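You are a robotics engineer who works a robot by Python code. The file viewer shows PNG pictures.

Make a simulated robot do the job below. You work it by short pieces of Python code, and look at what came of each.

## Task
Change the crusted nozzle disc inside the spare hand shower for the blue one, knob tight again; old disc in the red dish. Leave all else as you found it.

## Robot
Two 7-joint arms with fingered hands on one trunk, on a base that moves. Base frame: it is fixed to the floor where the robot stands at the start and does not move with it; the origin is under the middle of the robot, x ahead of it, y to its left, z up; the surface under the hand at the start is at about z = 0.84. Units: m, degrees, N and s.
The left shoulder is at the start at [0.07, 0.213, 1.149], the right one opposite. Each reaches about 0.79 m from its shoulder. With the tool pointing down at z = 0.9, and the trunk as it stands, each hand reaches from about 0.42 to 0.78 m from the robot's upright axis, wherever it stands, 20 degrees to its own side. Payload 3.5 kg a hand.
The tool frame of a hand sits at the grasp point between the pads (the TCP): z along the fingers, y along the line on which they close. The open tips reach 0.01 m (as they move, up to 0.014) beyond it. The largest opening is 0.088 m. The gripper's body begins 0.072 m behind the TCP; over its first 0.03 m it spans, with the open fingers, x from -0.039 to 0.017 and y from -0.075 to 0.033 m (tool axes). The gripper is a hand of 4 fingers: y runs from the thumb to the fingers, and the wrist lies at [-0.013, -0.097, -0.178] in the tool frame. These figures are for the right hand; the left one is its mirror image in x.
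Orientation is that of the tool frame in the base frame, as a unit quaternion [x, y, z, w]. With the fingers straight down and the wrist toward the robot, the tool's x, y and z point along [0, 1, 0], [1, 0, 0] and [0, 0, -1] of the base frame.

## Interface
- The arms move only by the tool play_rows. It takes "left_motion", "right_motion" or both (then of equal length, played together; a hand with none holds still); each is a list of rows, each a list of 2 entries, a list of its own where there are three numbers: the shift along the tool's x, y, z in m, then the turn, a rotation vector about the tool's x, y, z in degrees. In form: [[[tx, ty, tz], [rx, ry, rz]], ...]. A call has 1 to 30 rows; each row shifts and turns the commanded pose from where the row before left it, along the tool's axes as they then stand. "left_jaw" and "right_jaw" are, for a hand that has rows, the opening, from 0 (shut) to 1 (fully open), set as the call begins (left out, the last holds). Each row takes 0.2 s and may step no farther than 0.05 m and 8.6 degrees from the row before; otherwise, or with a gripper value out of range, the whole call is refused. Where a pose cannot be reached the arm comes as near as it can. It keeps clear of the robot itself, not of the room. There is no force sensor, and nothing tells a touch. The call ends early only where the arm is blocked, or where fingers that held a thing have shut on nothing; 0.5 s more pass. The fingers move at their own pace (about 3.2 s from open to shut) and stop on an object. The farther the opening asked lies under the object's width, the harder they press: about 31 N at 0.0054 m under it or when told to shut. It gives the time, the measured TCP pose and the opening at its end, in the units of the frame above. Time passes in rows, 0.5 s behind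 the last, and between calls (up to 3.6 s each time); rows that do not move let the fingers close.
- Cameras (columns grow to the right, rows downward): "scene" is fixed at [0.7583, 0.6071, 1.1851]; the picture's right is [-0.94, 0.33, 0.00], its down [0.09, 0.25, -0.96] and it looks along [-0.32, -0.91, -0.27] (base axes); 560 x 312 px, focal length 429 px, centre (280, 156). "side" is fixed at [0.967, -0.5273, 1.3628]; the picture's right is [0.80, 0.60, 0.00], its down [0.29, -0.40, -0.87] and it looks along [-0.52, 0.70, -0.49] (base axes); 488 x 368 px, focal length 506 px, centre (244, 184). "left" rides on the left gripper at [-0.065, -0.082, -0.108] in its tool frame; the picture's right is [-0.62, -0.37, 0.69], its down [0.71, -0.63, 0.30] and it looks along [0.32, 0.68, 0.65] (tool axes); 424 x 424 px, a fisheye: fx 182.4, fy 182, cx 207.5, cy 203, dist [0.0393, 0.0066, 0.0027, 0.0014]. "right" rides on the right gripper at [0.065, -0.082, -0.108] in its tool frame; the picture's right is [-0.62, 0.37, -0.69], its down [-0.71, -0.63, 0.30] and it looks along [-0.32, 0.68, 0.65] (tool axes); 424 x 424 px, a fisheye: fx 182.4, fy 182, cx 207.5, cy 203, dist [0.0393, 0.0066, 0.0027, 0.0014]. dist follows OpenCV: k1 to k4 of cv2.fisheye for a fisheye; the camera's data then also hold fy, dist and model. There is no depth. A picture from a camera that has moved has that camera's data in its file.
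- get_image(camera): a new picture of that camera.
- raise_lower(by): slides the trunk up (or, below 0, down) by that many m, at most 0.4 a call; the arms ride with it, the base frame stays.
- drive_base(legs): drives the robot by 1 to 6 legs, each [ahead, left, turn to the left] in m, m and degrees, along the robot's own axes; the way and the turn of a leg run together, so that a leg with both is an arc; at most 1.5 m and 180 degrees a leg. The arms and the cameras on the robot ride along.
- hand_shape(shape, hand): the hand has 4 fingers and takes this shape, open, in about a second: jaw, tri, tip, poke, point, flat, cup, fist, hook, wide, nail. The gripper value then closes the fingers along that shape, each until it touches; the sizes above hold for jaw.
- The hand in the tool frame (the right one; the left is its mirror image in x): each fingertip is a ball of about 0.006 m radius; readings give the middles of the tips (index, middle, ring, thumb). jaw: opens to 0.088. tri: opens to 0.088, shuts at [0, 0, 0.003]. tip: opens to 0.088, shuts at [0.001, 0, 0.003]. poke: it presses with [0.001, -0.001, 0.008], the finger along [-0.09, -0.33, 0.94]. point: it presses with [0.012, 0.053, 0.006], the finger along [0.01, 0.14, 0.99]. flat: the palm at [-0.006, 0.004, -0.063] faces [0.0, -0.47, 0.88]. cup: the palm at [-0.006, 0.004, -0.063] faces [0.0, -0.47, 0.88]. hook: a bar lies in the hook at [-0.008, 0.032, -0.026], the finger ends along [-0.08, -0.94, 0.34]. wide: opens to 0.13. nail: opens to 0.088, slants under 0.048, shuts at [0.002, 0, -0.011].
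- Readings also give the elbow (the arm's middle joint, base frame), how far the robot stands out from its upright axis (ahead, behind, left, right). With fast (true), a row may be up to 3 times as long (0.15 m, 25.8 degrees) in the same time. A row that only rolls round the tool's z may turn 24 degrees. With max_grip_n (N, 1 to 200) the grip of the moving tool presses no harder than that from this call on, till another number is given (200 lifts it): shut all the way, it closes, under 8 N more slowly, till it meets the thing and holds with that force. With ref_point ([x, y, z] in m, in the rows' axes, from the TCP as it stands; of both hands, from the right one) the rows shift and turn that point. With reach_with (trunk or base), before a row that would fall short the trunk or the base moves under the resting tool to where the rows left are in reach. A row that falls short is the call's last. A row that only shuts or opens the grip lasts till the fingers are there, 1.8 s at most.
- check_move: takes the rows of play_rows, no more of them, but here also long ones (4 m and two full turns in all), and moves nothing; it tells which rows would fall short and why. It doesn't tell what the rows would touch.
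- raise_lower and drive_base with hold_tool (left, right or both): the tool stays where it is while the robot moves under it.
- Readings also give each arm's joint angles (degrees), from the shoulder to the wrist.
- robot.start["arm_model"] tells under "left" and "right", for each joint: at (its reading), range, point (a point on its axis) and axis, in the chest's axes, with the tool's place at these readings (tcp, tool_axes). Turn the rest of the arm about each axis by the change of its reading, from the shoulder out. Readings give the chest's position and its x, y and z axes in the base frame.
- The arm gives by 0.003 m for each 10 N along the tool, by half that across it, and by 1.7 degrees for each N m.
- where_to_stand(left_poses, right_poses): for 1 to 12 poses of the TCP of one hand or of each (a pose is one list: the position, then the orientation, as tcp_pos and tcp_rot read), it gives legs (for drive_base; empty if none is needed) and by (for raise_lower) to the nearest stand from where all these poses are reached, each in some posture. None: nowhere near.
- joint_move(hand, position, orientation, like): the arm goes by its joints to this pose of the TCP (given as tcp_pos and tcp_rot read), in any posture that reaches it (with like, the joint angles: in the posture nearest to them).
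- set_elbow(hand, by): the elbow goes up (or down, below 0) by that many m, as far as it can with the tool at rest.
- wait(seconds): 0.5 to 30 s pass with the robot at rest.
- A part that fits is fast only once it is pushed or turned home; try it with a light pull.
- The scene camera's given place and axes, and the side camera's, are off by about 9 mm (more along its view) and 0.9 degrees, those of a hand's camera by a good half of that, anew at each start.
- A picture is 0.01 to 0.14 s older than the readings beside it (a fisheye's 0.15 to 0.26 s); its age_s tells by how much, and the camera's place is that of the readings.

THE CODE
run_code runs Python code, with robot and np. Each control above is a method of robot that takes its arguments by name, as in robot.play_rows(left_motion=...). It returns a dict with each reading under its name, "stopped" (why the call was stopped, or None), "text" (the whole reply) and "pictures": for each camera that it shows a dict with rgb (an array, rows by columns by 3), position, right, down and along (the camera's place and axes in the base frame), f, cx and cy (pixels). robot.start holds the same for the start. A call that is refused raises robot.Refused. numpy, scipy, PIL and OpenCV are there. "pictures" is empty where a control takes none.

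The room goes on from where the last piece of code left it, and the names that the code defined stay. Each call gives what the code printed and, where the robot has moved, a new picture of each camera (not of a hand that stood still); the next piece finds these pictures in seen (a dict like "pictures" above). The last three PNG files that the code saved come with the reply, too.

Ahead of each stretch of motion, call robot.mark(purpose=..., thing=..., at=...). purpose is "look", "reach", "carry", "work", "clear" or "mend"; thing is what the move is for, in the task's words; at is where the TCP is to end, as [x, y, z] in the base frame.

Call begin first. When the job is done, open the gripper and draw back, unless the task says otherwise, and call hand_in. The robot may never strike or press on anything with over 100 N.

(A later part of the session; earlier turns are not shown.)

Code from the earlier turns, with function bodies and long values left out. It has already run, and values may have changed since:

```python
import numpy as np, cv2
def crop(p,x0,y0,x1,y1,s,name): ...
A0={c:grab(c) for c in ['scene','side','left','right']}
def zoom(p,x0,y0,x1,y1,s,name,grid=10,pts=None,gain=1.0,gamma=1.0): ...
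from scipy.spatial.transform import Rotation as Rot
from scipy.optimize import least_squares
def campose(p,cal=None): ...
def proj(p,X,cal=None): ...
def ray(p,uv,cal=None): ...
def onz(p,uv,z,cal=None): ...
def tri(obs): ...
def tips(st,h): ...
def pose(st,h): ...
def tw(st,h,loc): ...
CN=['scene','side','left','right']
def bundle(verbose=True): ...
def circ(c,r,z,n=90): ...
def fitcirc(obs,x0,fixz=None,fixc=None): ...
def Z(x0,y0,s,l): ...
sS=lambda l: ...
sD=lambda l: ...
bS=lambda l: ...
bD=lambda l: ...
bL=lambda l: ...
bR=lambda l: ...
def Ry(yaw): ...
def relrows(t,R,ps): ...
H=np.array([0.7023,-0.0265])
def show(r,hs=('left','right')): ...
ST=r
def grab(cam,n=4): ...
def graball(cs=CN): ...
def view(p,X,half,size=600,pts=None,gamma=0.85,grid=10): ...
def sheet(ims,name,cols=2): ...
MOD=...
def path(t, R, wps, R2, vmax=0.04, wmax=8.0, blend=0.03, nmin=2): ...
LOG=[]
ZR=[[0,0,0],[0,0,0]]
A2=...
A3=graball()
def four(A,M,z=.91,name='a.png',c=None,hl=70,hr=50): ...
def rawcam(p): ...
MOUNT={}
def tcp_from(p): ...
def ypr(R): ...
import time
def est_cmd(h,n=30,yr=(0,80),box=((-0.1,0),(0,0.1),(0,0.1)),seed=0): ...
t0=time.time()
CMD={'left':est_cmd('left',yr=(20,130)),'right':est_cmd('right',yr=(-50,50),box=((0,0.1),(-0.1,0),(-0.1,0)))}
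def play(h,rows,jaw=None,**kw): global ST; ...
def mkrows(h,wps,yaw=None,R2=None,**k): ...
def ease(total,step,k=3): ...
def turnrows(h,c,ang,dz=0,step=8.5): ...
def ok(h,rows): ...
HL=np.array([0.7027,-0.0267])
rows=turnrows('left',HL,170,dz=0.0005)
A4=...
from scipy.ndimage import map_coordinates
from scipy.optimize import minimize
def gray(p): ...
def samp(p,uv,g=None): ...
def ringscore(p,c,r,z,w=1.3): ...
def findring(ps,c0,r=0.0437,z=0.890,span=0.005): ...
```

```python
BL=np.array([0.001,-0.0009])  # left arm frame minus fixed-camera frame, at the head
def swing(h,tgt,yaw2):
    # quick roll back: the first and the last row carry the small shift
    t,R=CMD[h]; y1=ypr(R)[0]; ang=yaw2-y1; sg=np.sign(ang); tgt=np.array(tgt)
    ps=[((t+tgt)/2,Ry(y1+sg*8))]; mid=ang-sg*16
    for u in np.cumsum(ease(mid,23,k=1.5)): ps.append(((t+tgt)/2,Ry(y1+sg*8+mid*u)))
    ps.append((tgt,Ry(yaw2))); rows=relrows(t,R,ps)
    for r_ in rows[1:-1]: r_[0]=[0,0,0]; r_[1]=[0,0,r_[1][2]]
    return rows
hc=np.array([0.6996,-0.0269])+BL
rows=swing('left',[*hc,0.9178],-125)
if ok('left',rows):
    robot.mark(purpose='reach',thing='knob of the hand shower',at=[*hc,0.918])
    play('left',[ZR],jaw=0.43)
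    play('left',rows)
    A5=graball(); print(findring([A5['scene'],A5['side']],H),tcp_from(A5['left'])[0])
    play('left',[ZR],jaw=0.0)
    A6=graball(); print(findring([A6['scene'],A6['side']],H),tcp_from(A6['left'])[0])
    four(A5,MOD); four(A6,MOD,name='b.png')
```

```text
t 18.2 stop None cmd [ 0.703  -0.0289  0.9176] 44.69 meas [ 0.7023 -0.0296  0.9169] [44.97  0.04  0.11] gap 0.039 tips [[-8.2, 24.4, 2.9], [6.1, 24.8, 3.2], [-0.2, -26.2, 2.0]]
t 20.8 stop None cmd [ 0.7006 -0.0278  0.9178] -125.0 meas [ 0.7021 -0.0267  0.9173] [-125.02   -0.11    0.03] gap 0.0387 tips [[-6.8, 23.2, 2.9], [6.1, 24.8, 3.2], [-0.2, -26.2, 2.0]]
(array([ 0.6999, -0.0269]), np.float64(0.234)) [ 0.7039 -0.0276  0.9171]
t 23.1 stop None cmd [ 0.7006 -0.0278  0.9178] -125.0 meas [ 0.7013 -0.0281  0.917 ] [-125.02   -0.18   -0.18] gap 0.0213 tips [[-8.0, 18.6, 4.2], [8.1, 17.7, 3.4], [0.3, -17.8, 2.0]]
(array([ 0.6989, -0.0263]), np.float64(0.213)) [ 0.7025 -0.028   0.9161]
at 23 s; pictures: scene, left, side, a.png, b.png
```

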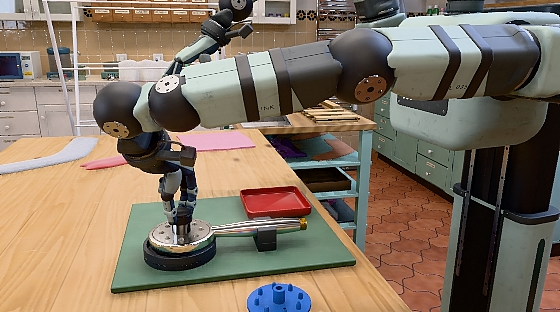

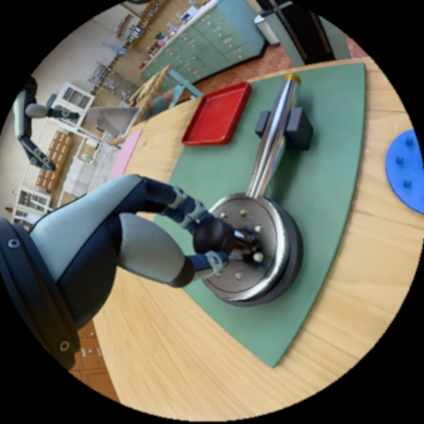

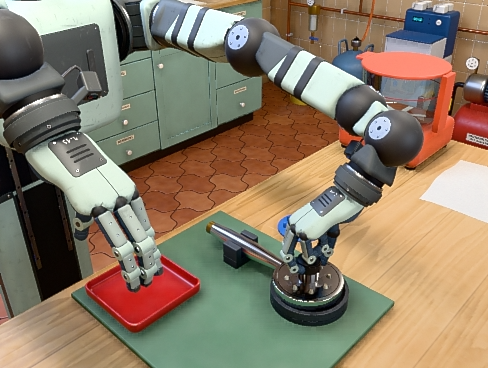

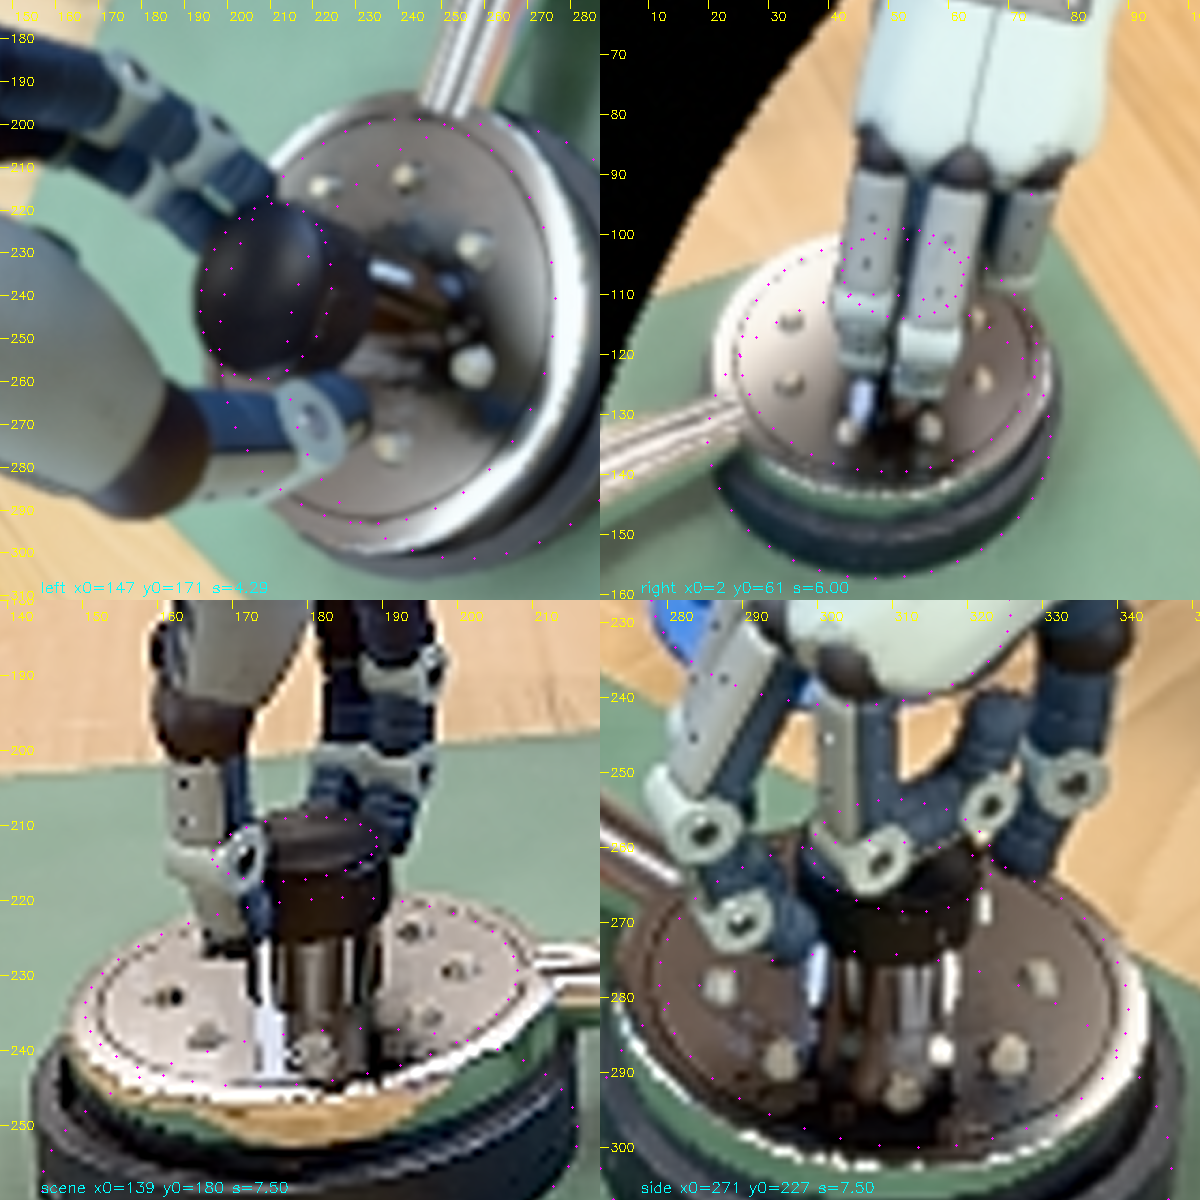

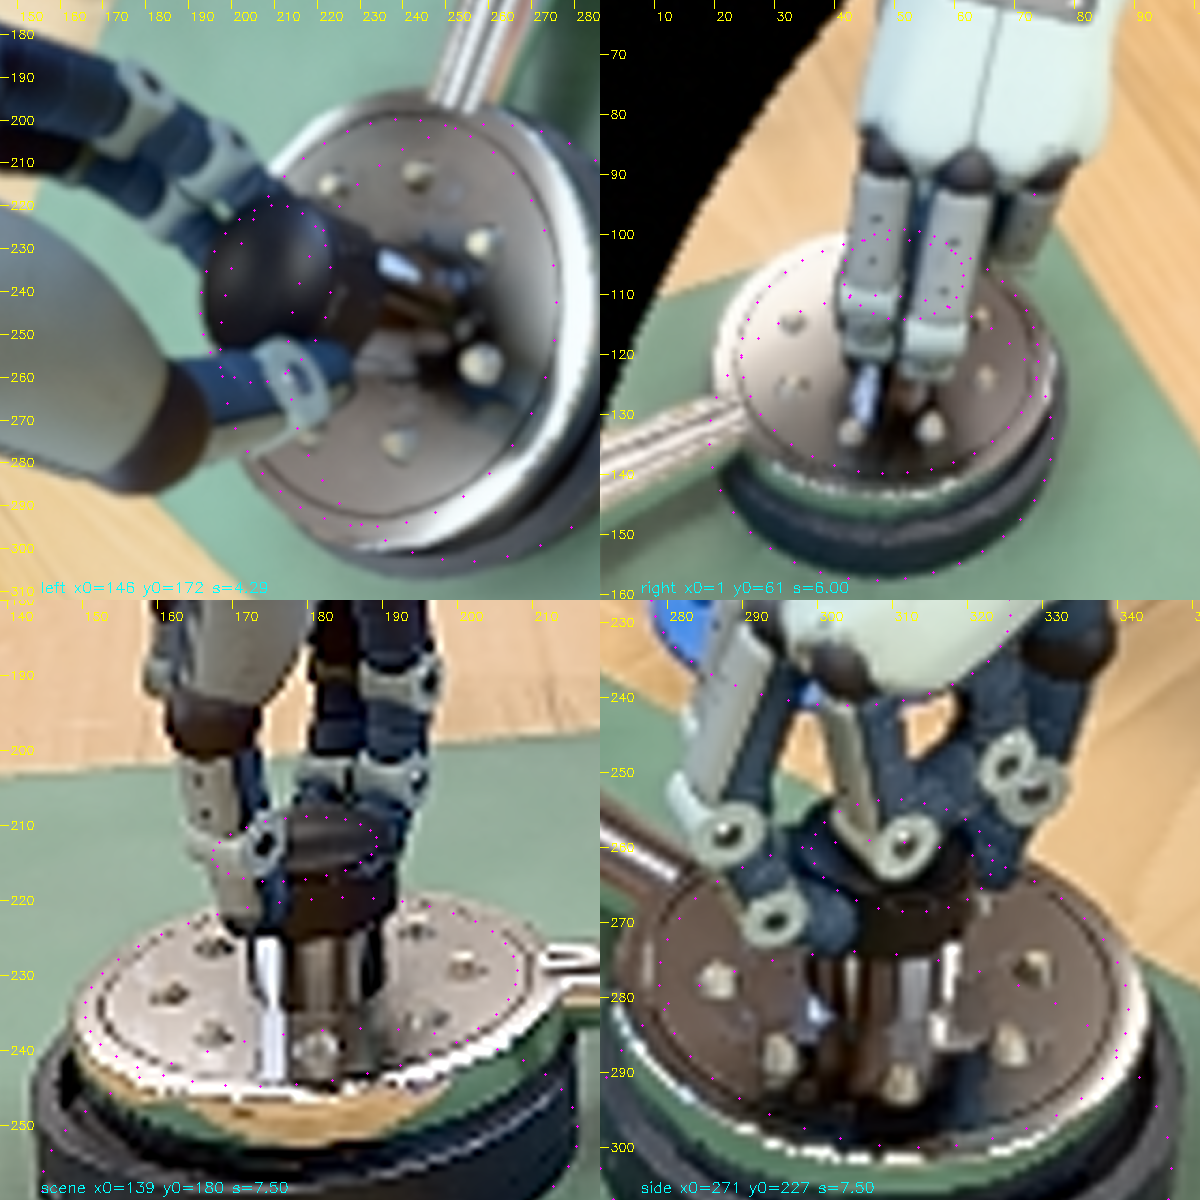

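```python
def stroke(h,xy,z2,yaw2,step=8.5,k=2):
    t,R=CMD[h]; y1=ypr(R)[0]; ps=[]
    for u in np.cumsum(ease(yaw2-y1,step,k=k)):
        v=min(1,u*4); ps.append((np.r_[t[:2]+(np.array(xy)-t[:2])*v,t[2]+(z2-t[2])*u],Ry(y1+(yaw2-y1)*u)))
    return relrows(t,R,ps)
HL=np.array([0.7034,-0.0272])
rows=stroke('left',HL,0.919,48)
if ok('left',rows):
    robot.mark(purpose='work',thing='knob of the hand shower',at=[*HL,0.919])
    play('left',rows)
    A7=graball(); print([findring([A7[c]],H) for c in CN],tcp_from(A7['left'])[0])
    four(A7,MOD)
    sheet([view(A['scene'],[*H,.905],22,400) for A in (A0,A4,A7)]+[view(A['side'],[*H,.905],22,400) for A in (A0,A4,A7)],'b.png',3)
```

```text
t 28.7 stop None cmd [ 0.7034 -0.0272  0.919 ] 48.0 meas [ 0.7027 -0.0266  0.9193] [48.27  0.26  0.03] gap 0.0204 tips [[-4.5, 18.2, 3.7], [10.9, 16.8, 3.3], [3.6, -18.1, 2.0]]
[(array([ 0.7037, -0.027 ]), np.float64(0.027)), (array([ 0.7021, -0.0245]), np.float64(0.093)), (array([ 0.7037, -0.0265]), np.float64(0.025)), (array([ 0.7055, -0.0258]), np.float64(0.032))] [ 0.7034 -0.0278  0.9188]
at 29 s; pictures: scene, left, side, a.png, b.png
```

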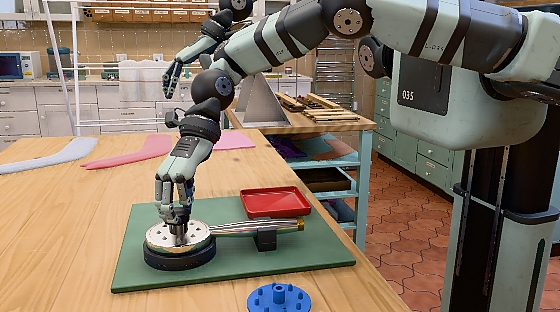

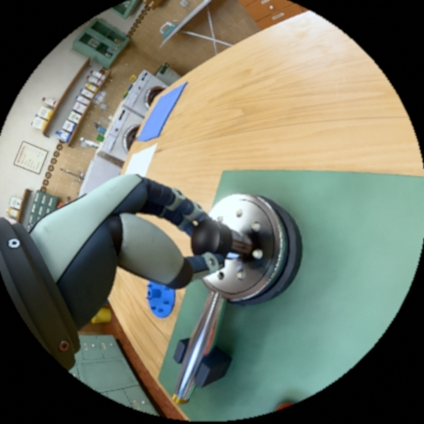

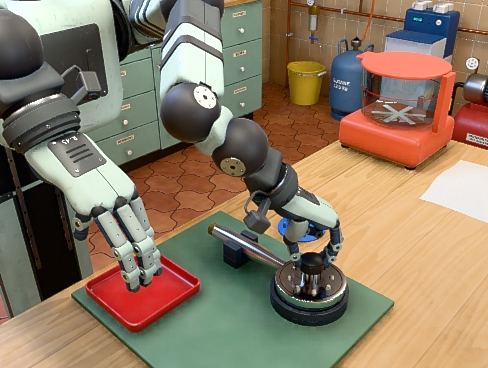

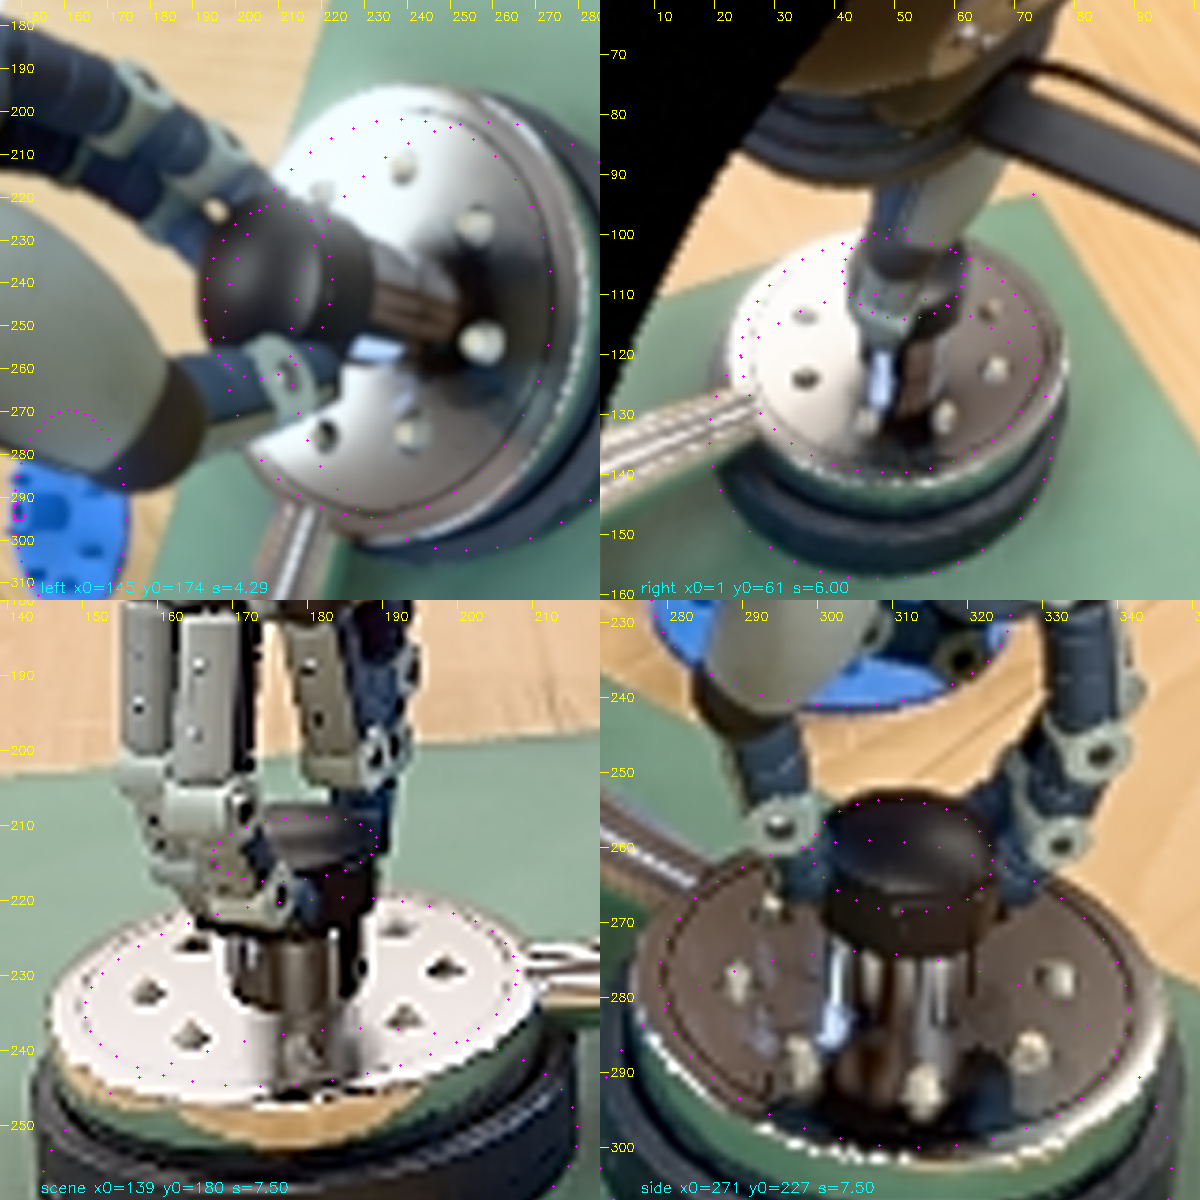

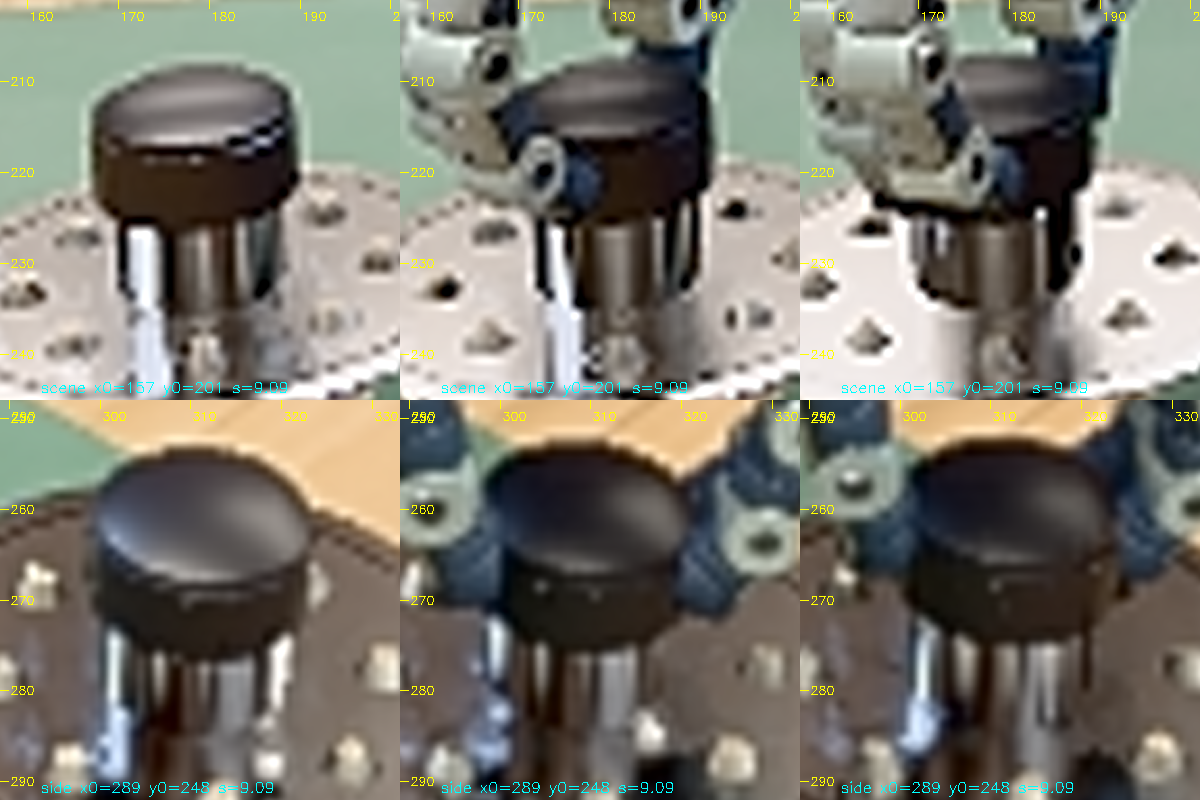

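```python
robot.mark(purpose='reach',thing='knob of the hand shower',at=[*HL,0.918])
play('left',[ZR],jaw=0.46)
A8={c:grab(c,8) for c in CN}; print([findring([A8[c]],H) for c in CN],tcp_from(A8['left'])[0]); hc=findring([A8['scene'],A8['side']],H)[0]; print(hc)
def edgescore(p,P3,sel,w=1.0):
    a=proj(p,P3); t=np.roll(a,-1,0)-np.roll(a,1,0); t/=np.linalg.norm(t,axis=1)[:,None]; n=np.c_[t[:,1],-t[:,0]]
    n*=np.sign(((a-a.mean(0))*n).sum(1))[:,None]; m=sel(n)
    g=np.asarray(p['rgb'],np.float32).mean(2)
    return (samp(p,a+w*n,g)-samp(p,a-w*n,g))[m].mean()
def knobz(A,c):
    out=[]
    for cam in ('scene','side'):
        for z0,sel in ((0.921,lambda n:n[:,1]<-0.9),(0.907,lambda n:n[:,1]>0.9)):
            zs=z0+np.arange(-0.003,0.008,0.0001); s=[edgescore(A[cam],circ(c,0.0165,z,120),sel) for z in zs]; out.append(round(zs[np.argmax(s)],4))
    return np.array(out)
for nm,A in [('A0',A0),('A2',A2),('A3',A3),('A4',A4),('A5',A5),('A8',A8)]:
    c=findring([A['scene'],A['side']],H)[0]; print(nm,c,knobz(A,c))
def mod(c,dz=0): return np.vstack([circ(c,.0437,.890,40),circ(c,.0165,.921+dz,24),circ(c,.0165,.907+dz,24)])
four(A8,mod(hc))
sheet([view(A['scene'],[*H,.905],22,400) for A in (A0,A5,A8)]+[view(A['side'],[*H,.905],22,400) for A in (A0,A5,A8)],'b.png',3)
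```

```text
t 30.1 stop None cmd [ 0.7034 -0.0272  0.919 ] 48.0 meas [ 0.7034 -0.0261  0.9205] [48.27  0.3   0.13] gap 0.0416 tips [[-6.3, 27.1, 3.2], [8.1, 26.3, 3.1], [1.0, -28.0, 2.3]]
[(array([ 0.7038, -0.0267]), np.float64(0.136)), (array([ 0.7035, -0.0272]), np.float64(0.106)), (array([ 0.7053, -0.0288]), np.float64(0.061)), (array([ 0.705 , -0.0278]), np.float64(0.08))] [ 0.704  -0.0276  0.9194]
[ 0.7036 -0.0271]
A0 [ 0.7024 -0.0264] [0.922  0.9061 0.9215 0.9069]
A2 [ 0.7024 -0.0264] [0.9218 0.9061 0.9214 0.9069]
A3 [ 0.7027 -0.0255] [0.9278 0.9057 0.9289 0.9065]
A4 [ 0.6996 -0.0269] [0.9227 0.9064 0.9219 0.9074]
A5 [ 0.6999 -0.0269] [0.923  0.9068 0.9263 0.9071]
A8 [ 0.7036 -0.0271] [0.9232 0.9062 0.9224 0.9079]
at 30 s; pictures: scene, left, side, a.png, b.png
```

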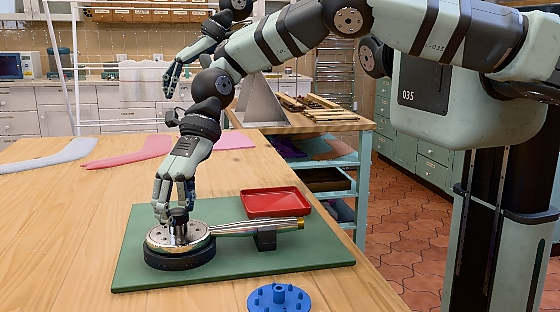

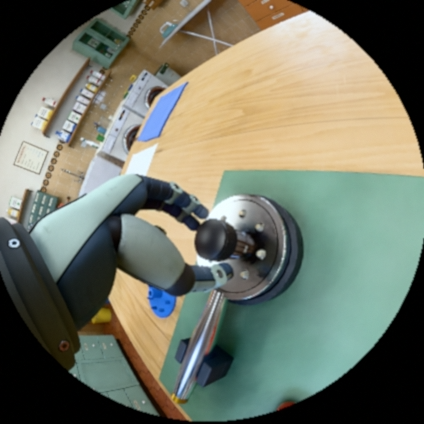

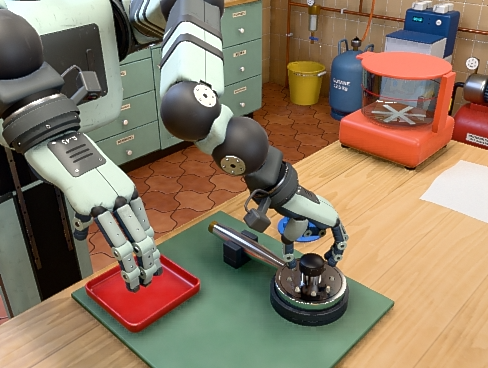

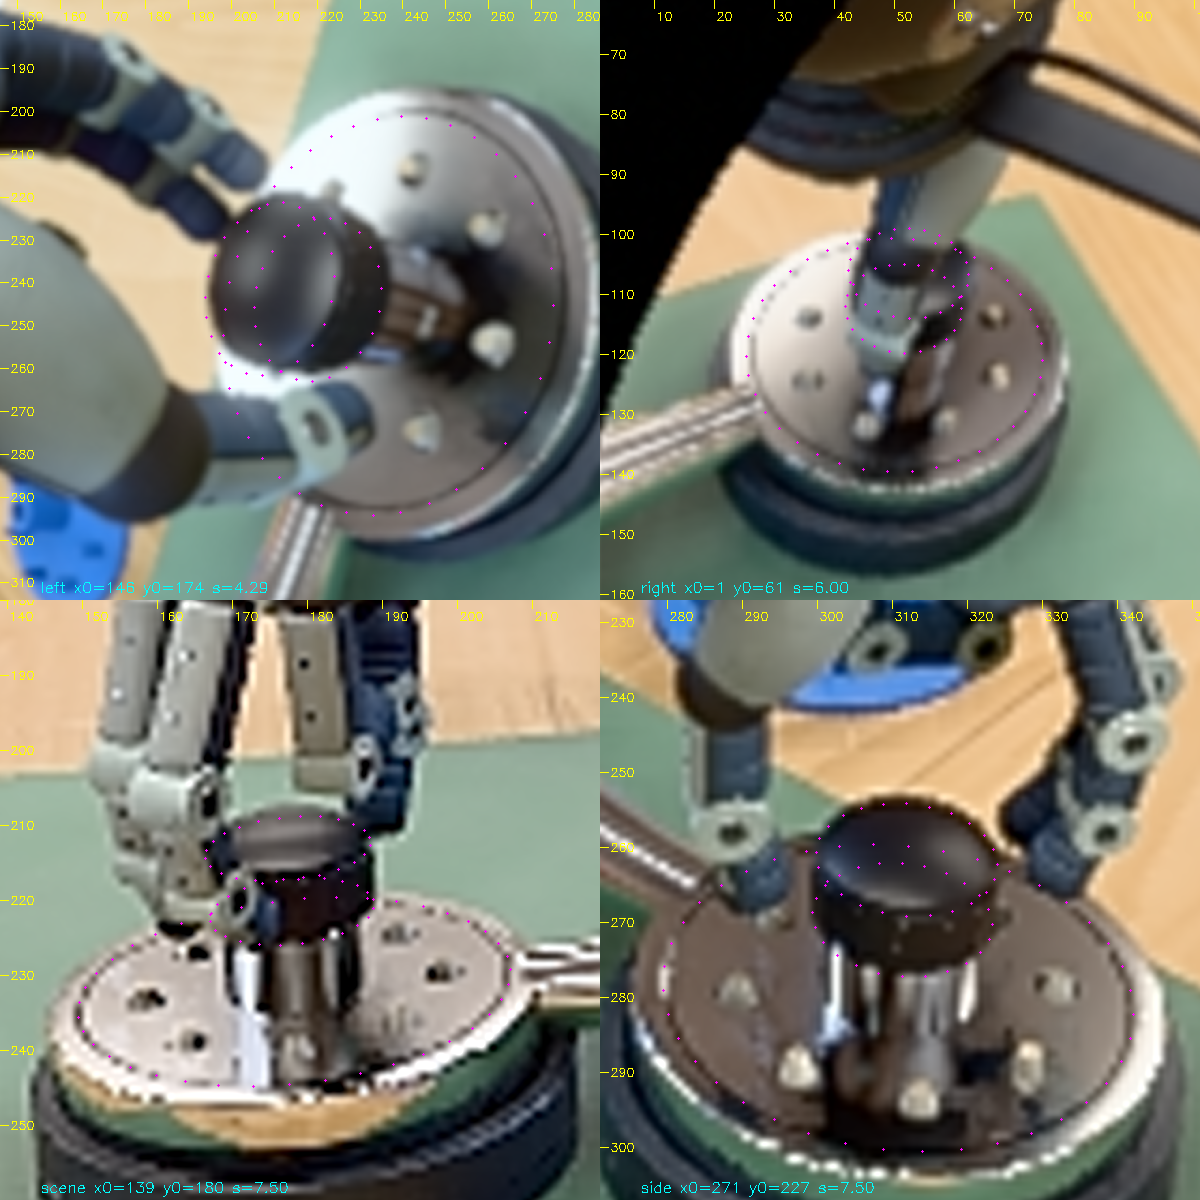

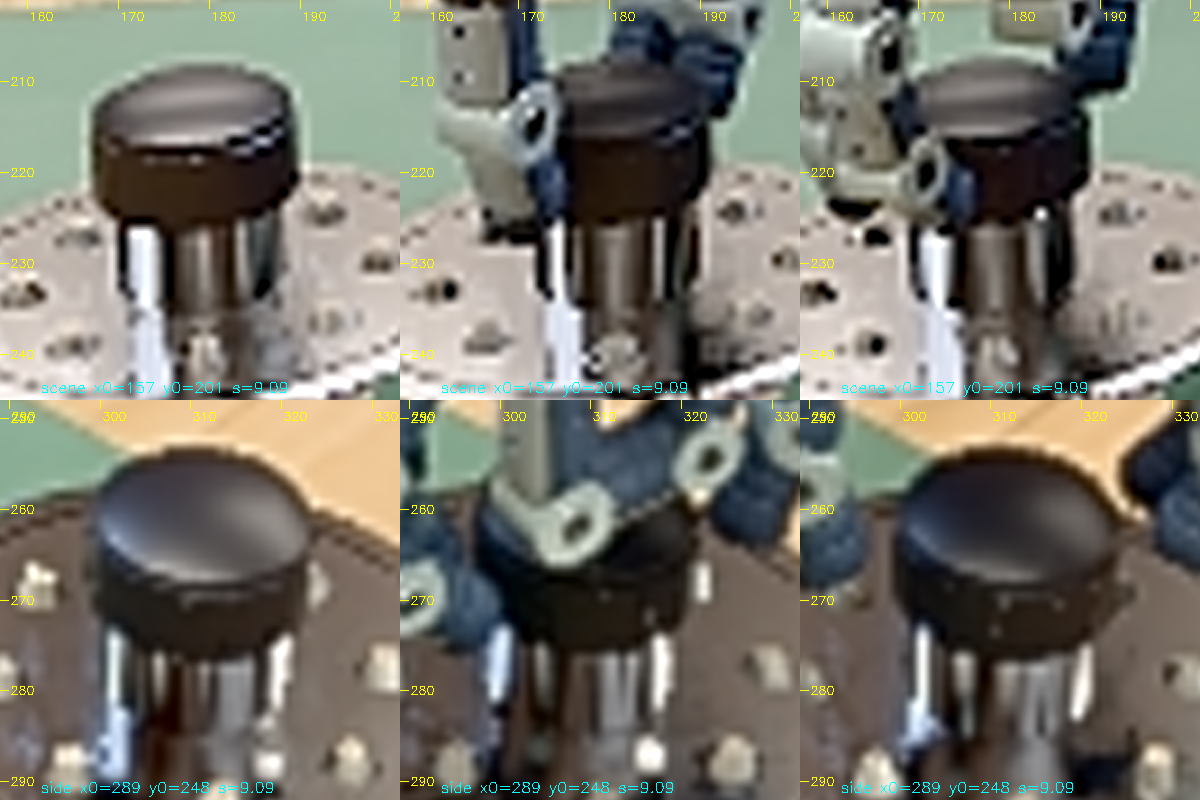

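```python
def ring3(c,z,tx,ty,r=0.0437,n=180):
    P=circ((0,0),r,0,n); return np.c_[P[:,0]+c[0],P[:,1]+c[1],z+tx*P[:,0]/r+ty*P[:,1]/r]
def rscore(p,P3,w=1.3):
    a=proj(p,P3); t=np.roll(a,-1,0)-np.roll(a,1,0); t/=np.linalg.norm(t,axis=1)[:,None]; n=np.c_[t[:,1],-t[:,0]]
    m=samp(p,a); return np.clip(np.minimum(samp(p,a+w*n),samp(p,a-w*n))-m,-0.05,0.25).mean()
def headpose(A,cams=('scene','side')):
    c=findring([A[k] for k in cams],H)[0]*1000; best=None
    f=lambda x:-sum(rscore(A[k],ring3(x[:2]/1000,x[2]/1000,x[3]/1000,x[4]/1000)) for k in cams)
    rg=np.random.default_rng(0)
    for i in range(10):
        x0=np.r_[c,890,0,0]+(rg.normal(size=5)*0.8+[0,0,1,0,0])*(i>0)
        s=minimize(f,x0,method='Nelder-Mead',options={'initial_simplex':np.vstack([x0,x0+np.eye(5)*0.7]),'xatol':0.03,'fatol':1e-4})
        if best is None or s.fun<best.fun: best=s
    return np.round(best.x,1),round(-best.fun,3)
for nm,A in [('A0',A0),('A7',A7),('A8',A8)]: print(nm,headpose(A))
HL=np.array([0.7020,-0.0267])
def unscrew(hc,z1,z2):
    rows=swing('left',[*hc,z1],-125)
    if not ok('left',rows): return
    robot.mark(purpose='reach',thing='knob of the hand shower',at=[*hc,z1])
    play('left',rows); play('left',[ZR],jaw=0.0)
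    rows=stroke('left',HL,z2,48)
    if not ok('left',rows): return
    robot.mark(purpose='work',thing='knob of the hand shower',at=[*HL,z2])
    play('left',rows)
    A=graball(); hp=headpose(A); print('head',hp,'knob z',knobz(A,hp[0][:2]/1000)); four(A,mod(hp[0][:2]/1000)); return A
A9=unscrew(hc,0.9185,0.9197)
```

```text
A0 (array([702.3, -26.2, 889.6,   0.1,   0.3]), np.float64(0.296))
A7 (array([703.4, -26.5, 891.2,   1.1,  -1.2]), np.float64(0.168))
A8 (array([703.5, -26.9, 889.7,  -0. ,   0.4]), np.float64(0.254))
t 33.1 stop None cmd [ 0.7036 -0.0271  0.9185] -125.0 meas [ 0.7046 -0.0268  0.9187] [-125.17   -0.03   -0.11] gap 0.0416 tips [[-6.3, 27.1, 3.2], [8.1, 26.3, 3.1], [0.4, -27.5, 2.0]]
t 34.8 stop None cmd [ 0.7036 -0.0271  0.9185] -125.0 meas [ 0.7048 -0.0269  0.9187] [-125.02   -0.03   -0.11] gap 0.0222 tips [[-7.7, 17.3, 3.1], [8.1, 18.8, 3.3], [0.7, -19.0, 1.8]]
t 39.6 stop None cmd [ 0.702  -0.0267  0.9197] 48.0 meas [ 0.702  -0.0278  0.9201] [47.8   0.02  0.36] gap 0.0207 tips [[-7.7, 17.3, 3.1], [8.6, 16.6, 2.2], [0.2, -19.4, 1.4]]
head (array([703.2, -28. , 890.6,   0.7,  -0.9]), np.float64(0.201)) knob z [0.918  0.9081 0.9242 0.9101]
at 40 s; pictures: scene, left, side, a.png
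```

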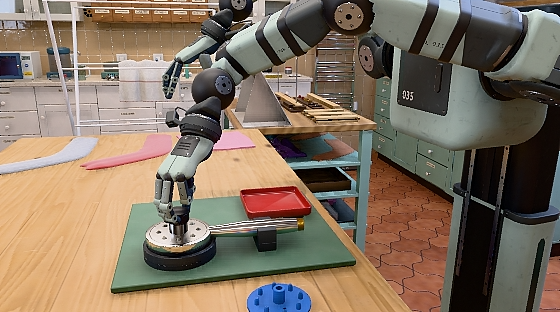

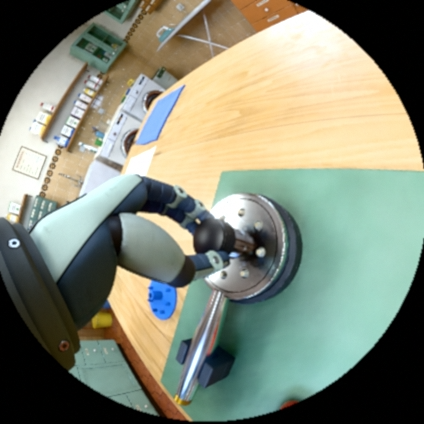

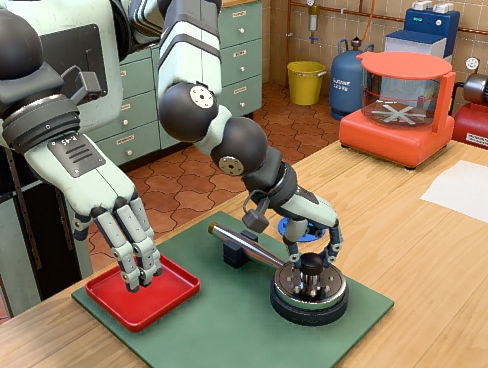

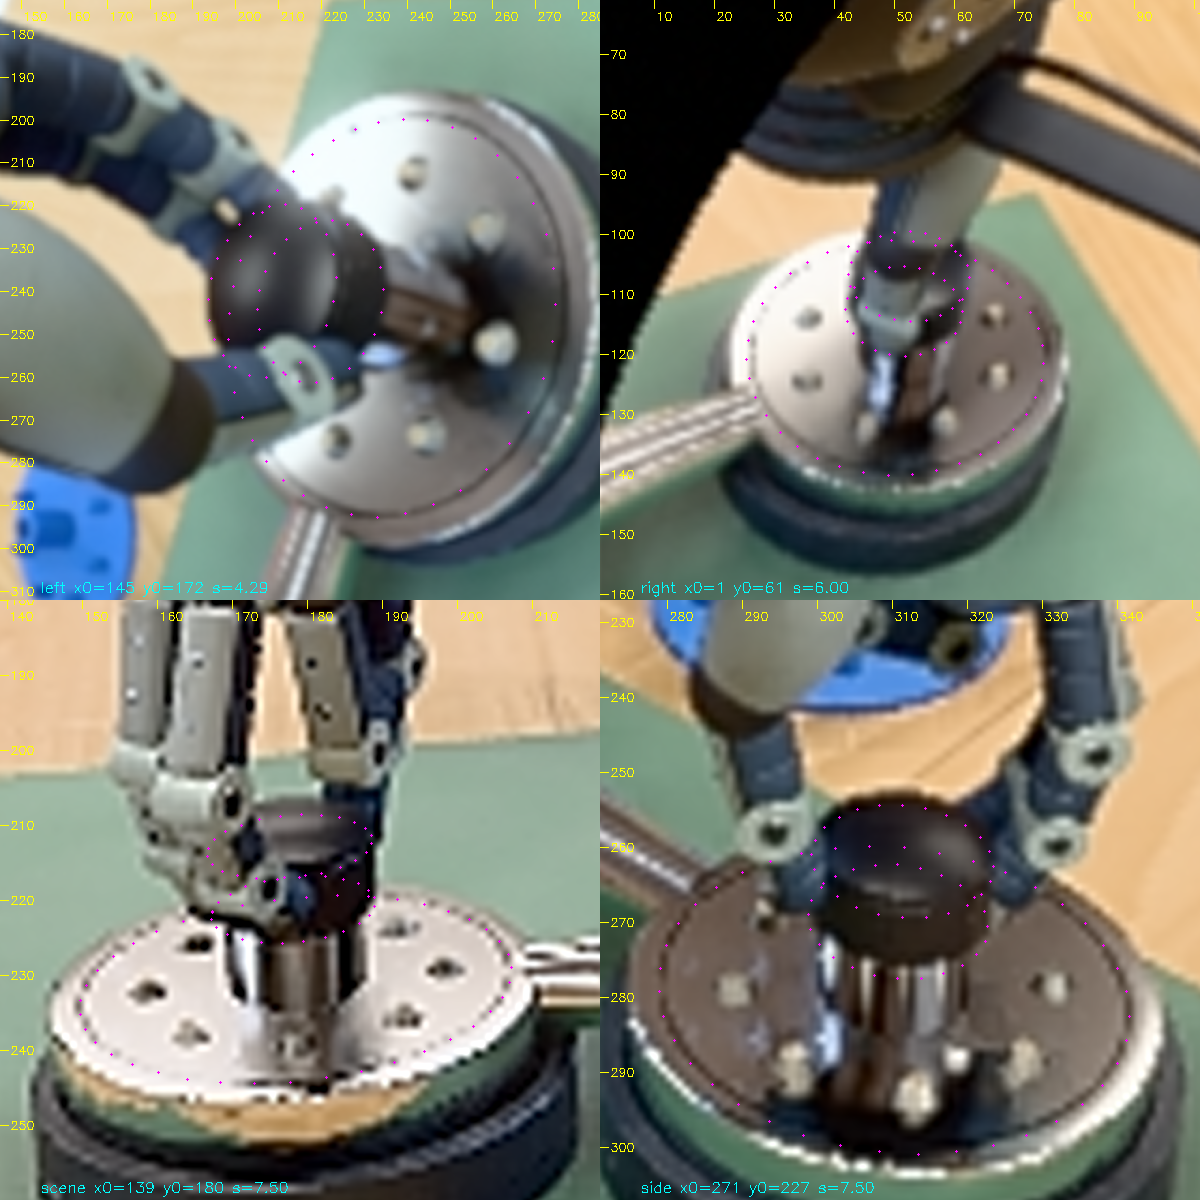

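```python
def release(z):
    robot.mark(purpose='reach',thing='knob of the hand shower',at=[*HL,z])
    play('left',[ZR],jaw=0.46)
    A=graball(('scene','side')); hc=findring([A['scene'],A['side']],H); print('free: head',hc,'knob z',knobz(A,hc[0])); return hc[0],A
hc,A10=release(0.919)
A11=unscrew(hc-[0.0005,0],0.919,0.9202)
```

```text
t 41.3 stop None cmd [ 0.702  -0.0267  0.9197] 48.0 meas [ 0.7018 -0.0278  0.9206] [47.8   0.08  0.21] gap 0.0415 tips [[-7.1, 26.5, 3.8], [6.7, 25.9, 2.8], [0.2, -26.4, 1.8]]
free: head (array([ 0.7032, -0.0284]), np.float64(0.218)) knob z [0.9232 0.9063 0.923  0.9086]
t 44.4 stop None cmd [ 0.7027 -0.0284  0.919 ] -125.0 meas [ 0.7033 -0.029   0.92  ] [-124.91   -0.03   -0.11] gap 0.0415 tips [[-7.1, 26.5, 3.8], [6.7, 25.9, 2.8], [0.2, -26.4, 1.8]]
t 46.1 stop None cmd [ 0.7027 -0.0284  0.919 ] -125.0 meas [ 0.7032 -0.0286  0.9199] [-124.91   -0.03   -0.11] gap 0.0213 tips [[-7.6, 16.4, 2.6], [8.6, 16.8, 2.0], [1.1, -20.4, 2.3]]
t 51.0 stop None cmd [ 0.702  -0.0267  0.9202] 48.0 meas [ 0.7011 -0.0248  0.9212] [48.27 -0.3  -0.13] gap 0.016 tips [[-7.5, 13.8, 3.5], [8.1, 9.5, 2.0], [9.0, -14.9, -0.1]]
head (array([701.1, -29.8, 892.4,  -2.3,   4.1]), np.float64(0.225)) knob z [0.9276 0.9124 0.9248 0.9087]
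at 51 s; pictures: scene, left, side, a.png
```

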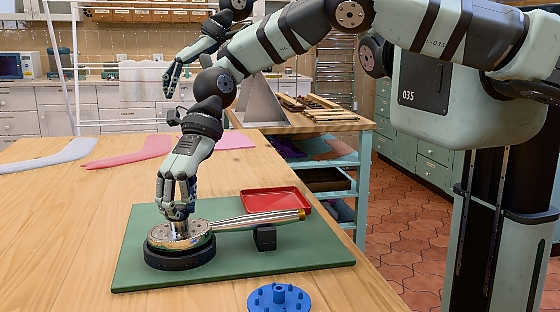

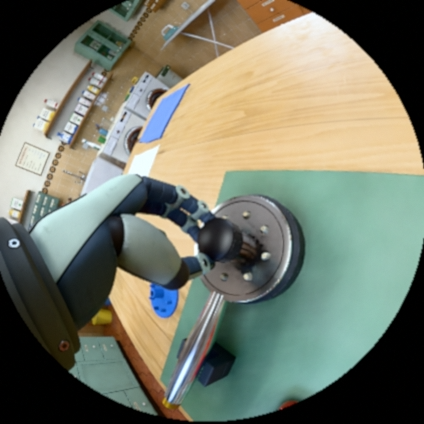

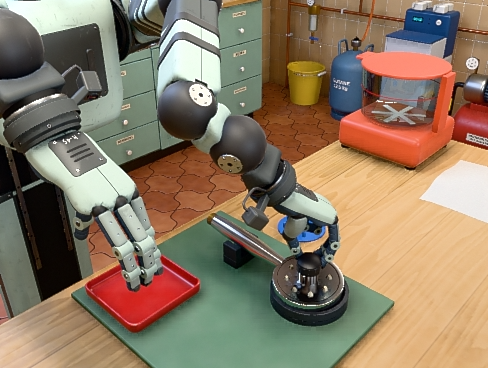

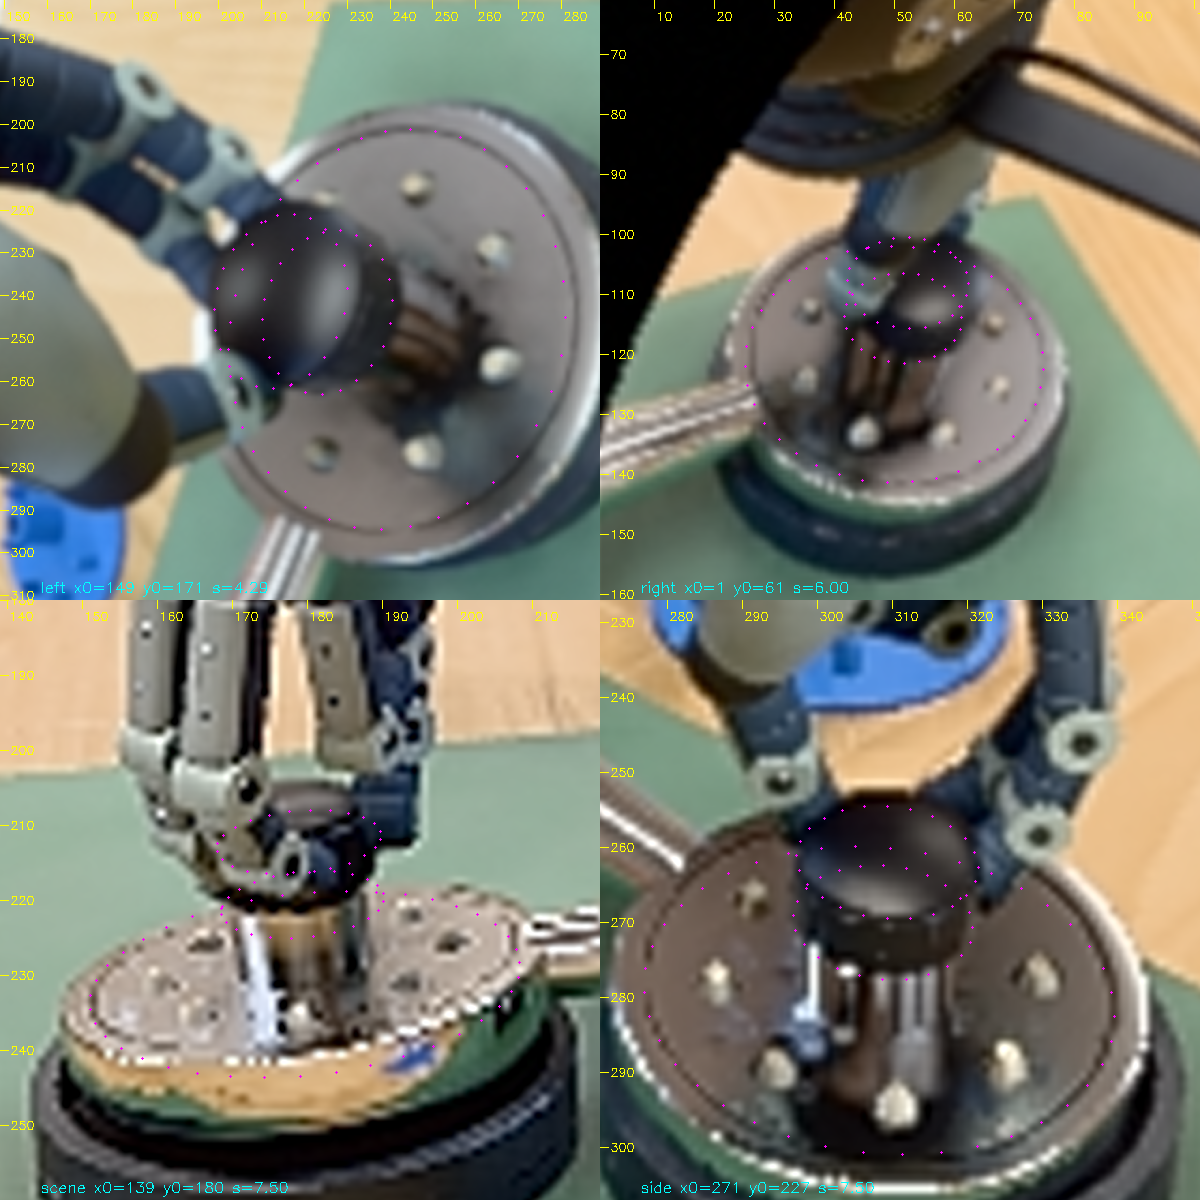

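```python
robot.mark(purpose='mend',thing='hand shower, leaning in its cradle',at=[*HL,0.920])
play('left',[ZR],jaw=0.48)
A12=graball(); hp=headpose(A12); hc=findring([A12['scene'],A12['side']],H)[0]; print(hp,hc,knobz(A12,hc))
four(A12,mod(hc,0.002))
sheet([view(A['scene'],[*H,.905],22,400) for A in (A0,A10,A12)]+[view(A['side'],[*H,.905],22,400) for A in (A0,A10,A12)],'b.png',3)
```

```text
t 53.4 stop None cmd [ 0.702  -0.0267  0.9202] 48.0 meas [ 0.7015 -0.0273  0.9218] [48.16  0.19  0.17] gap 0.0423 tips [[-7.0, 26.5, 3.9], [6.8, 26.6, 3.0], [0.3, -29.3, 1.3]]
(array([702. , -28.9, 889.6,  -0.1,   0.4]), np.float64(0.247)) [ 0.7022 -0.0291] [0.9239 0.9062 0.9233 0.9087]
at 53 s; pictures: scene, left, side, a.png, b.png
```

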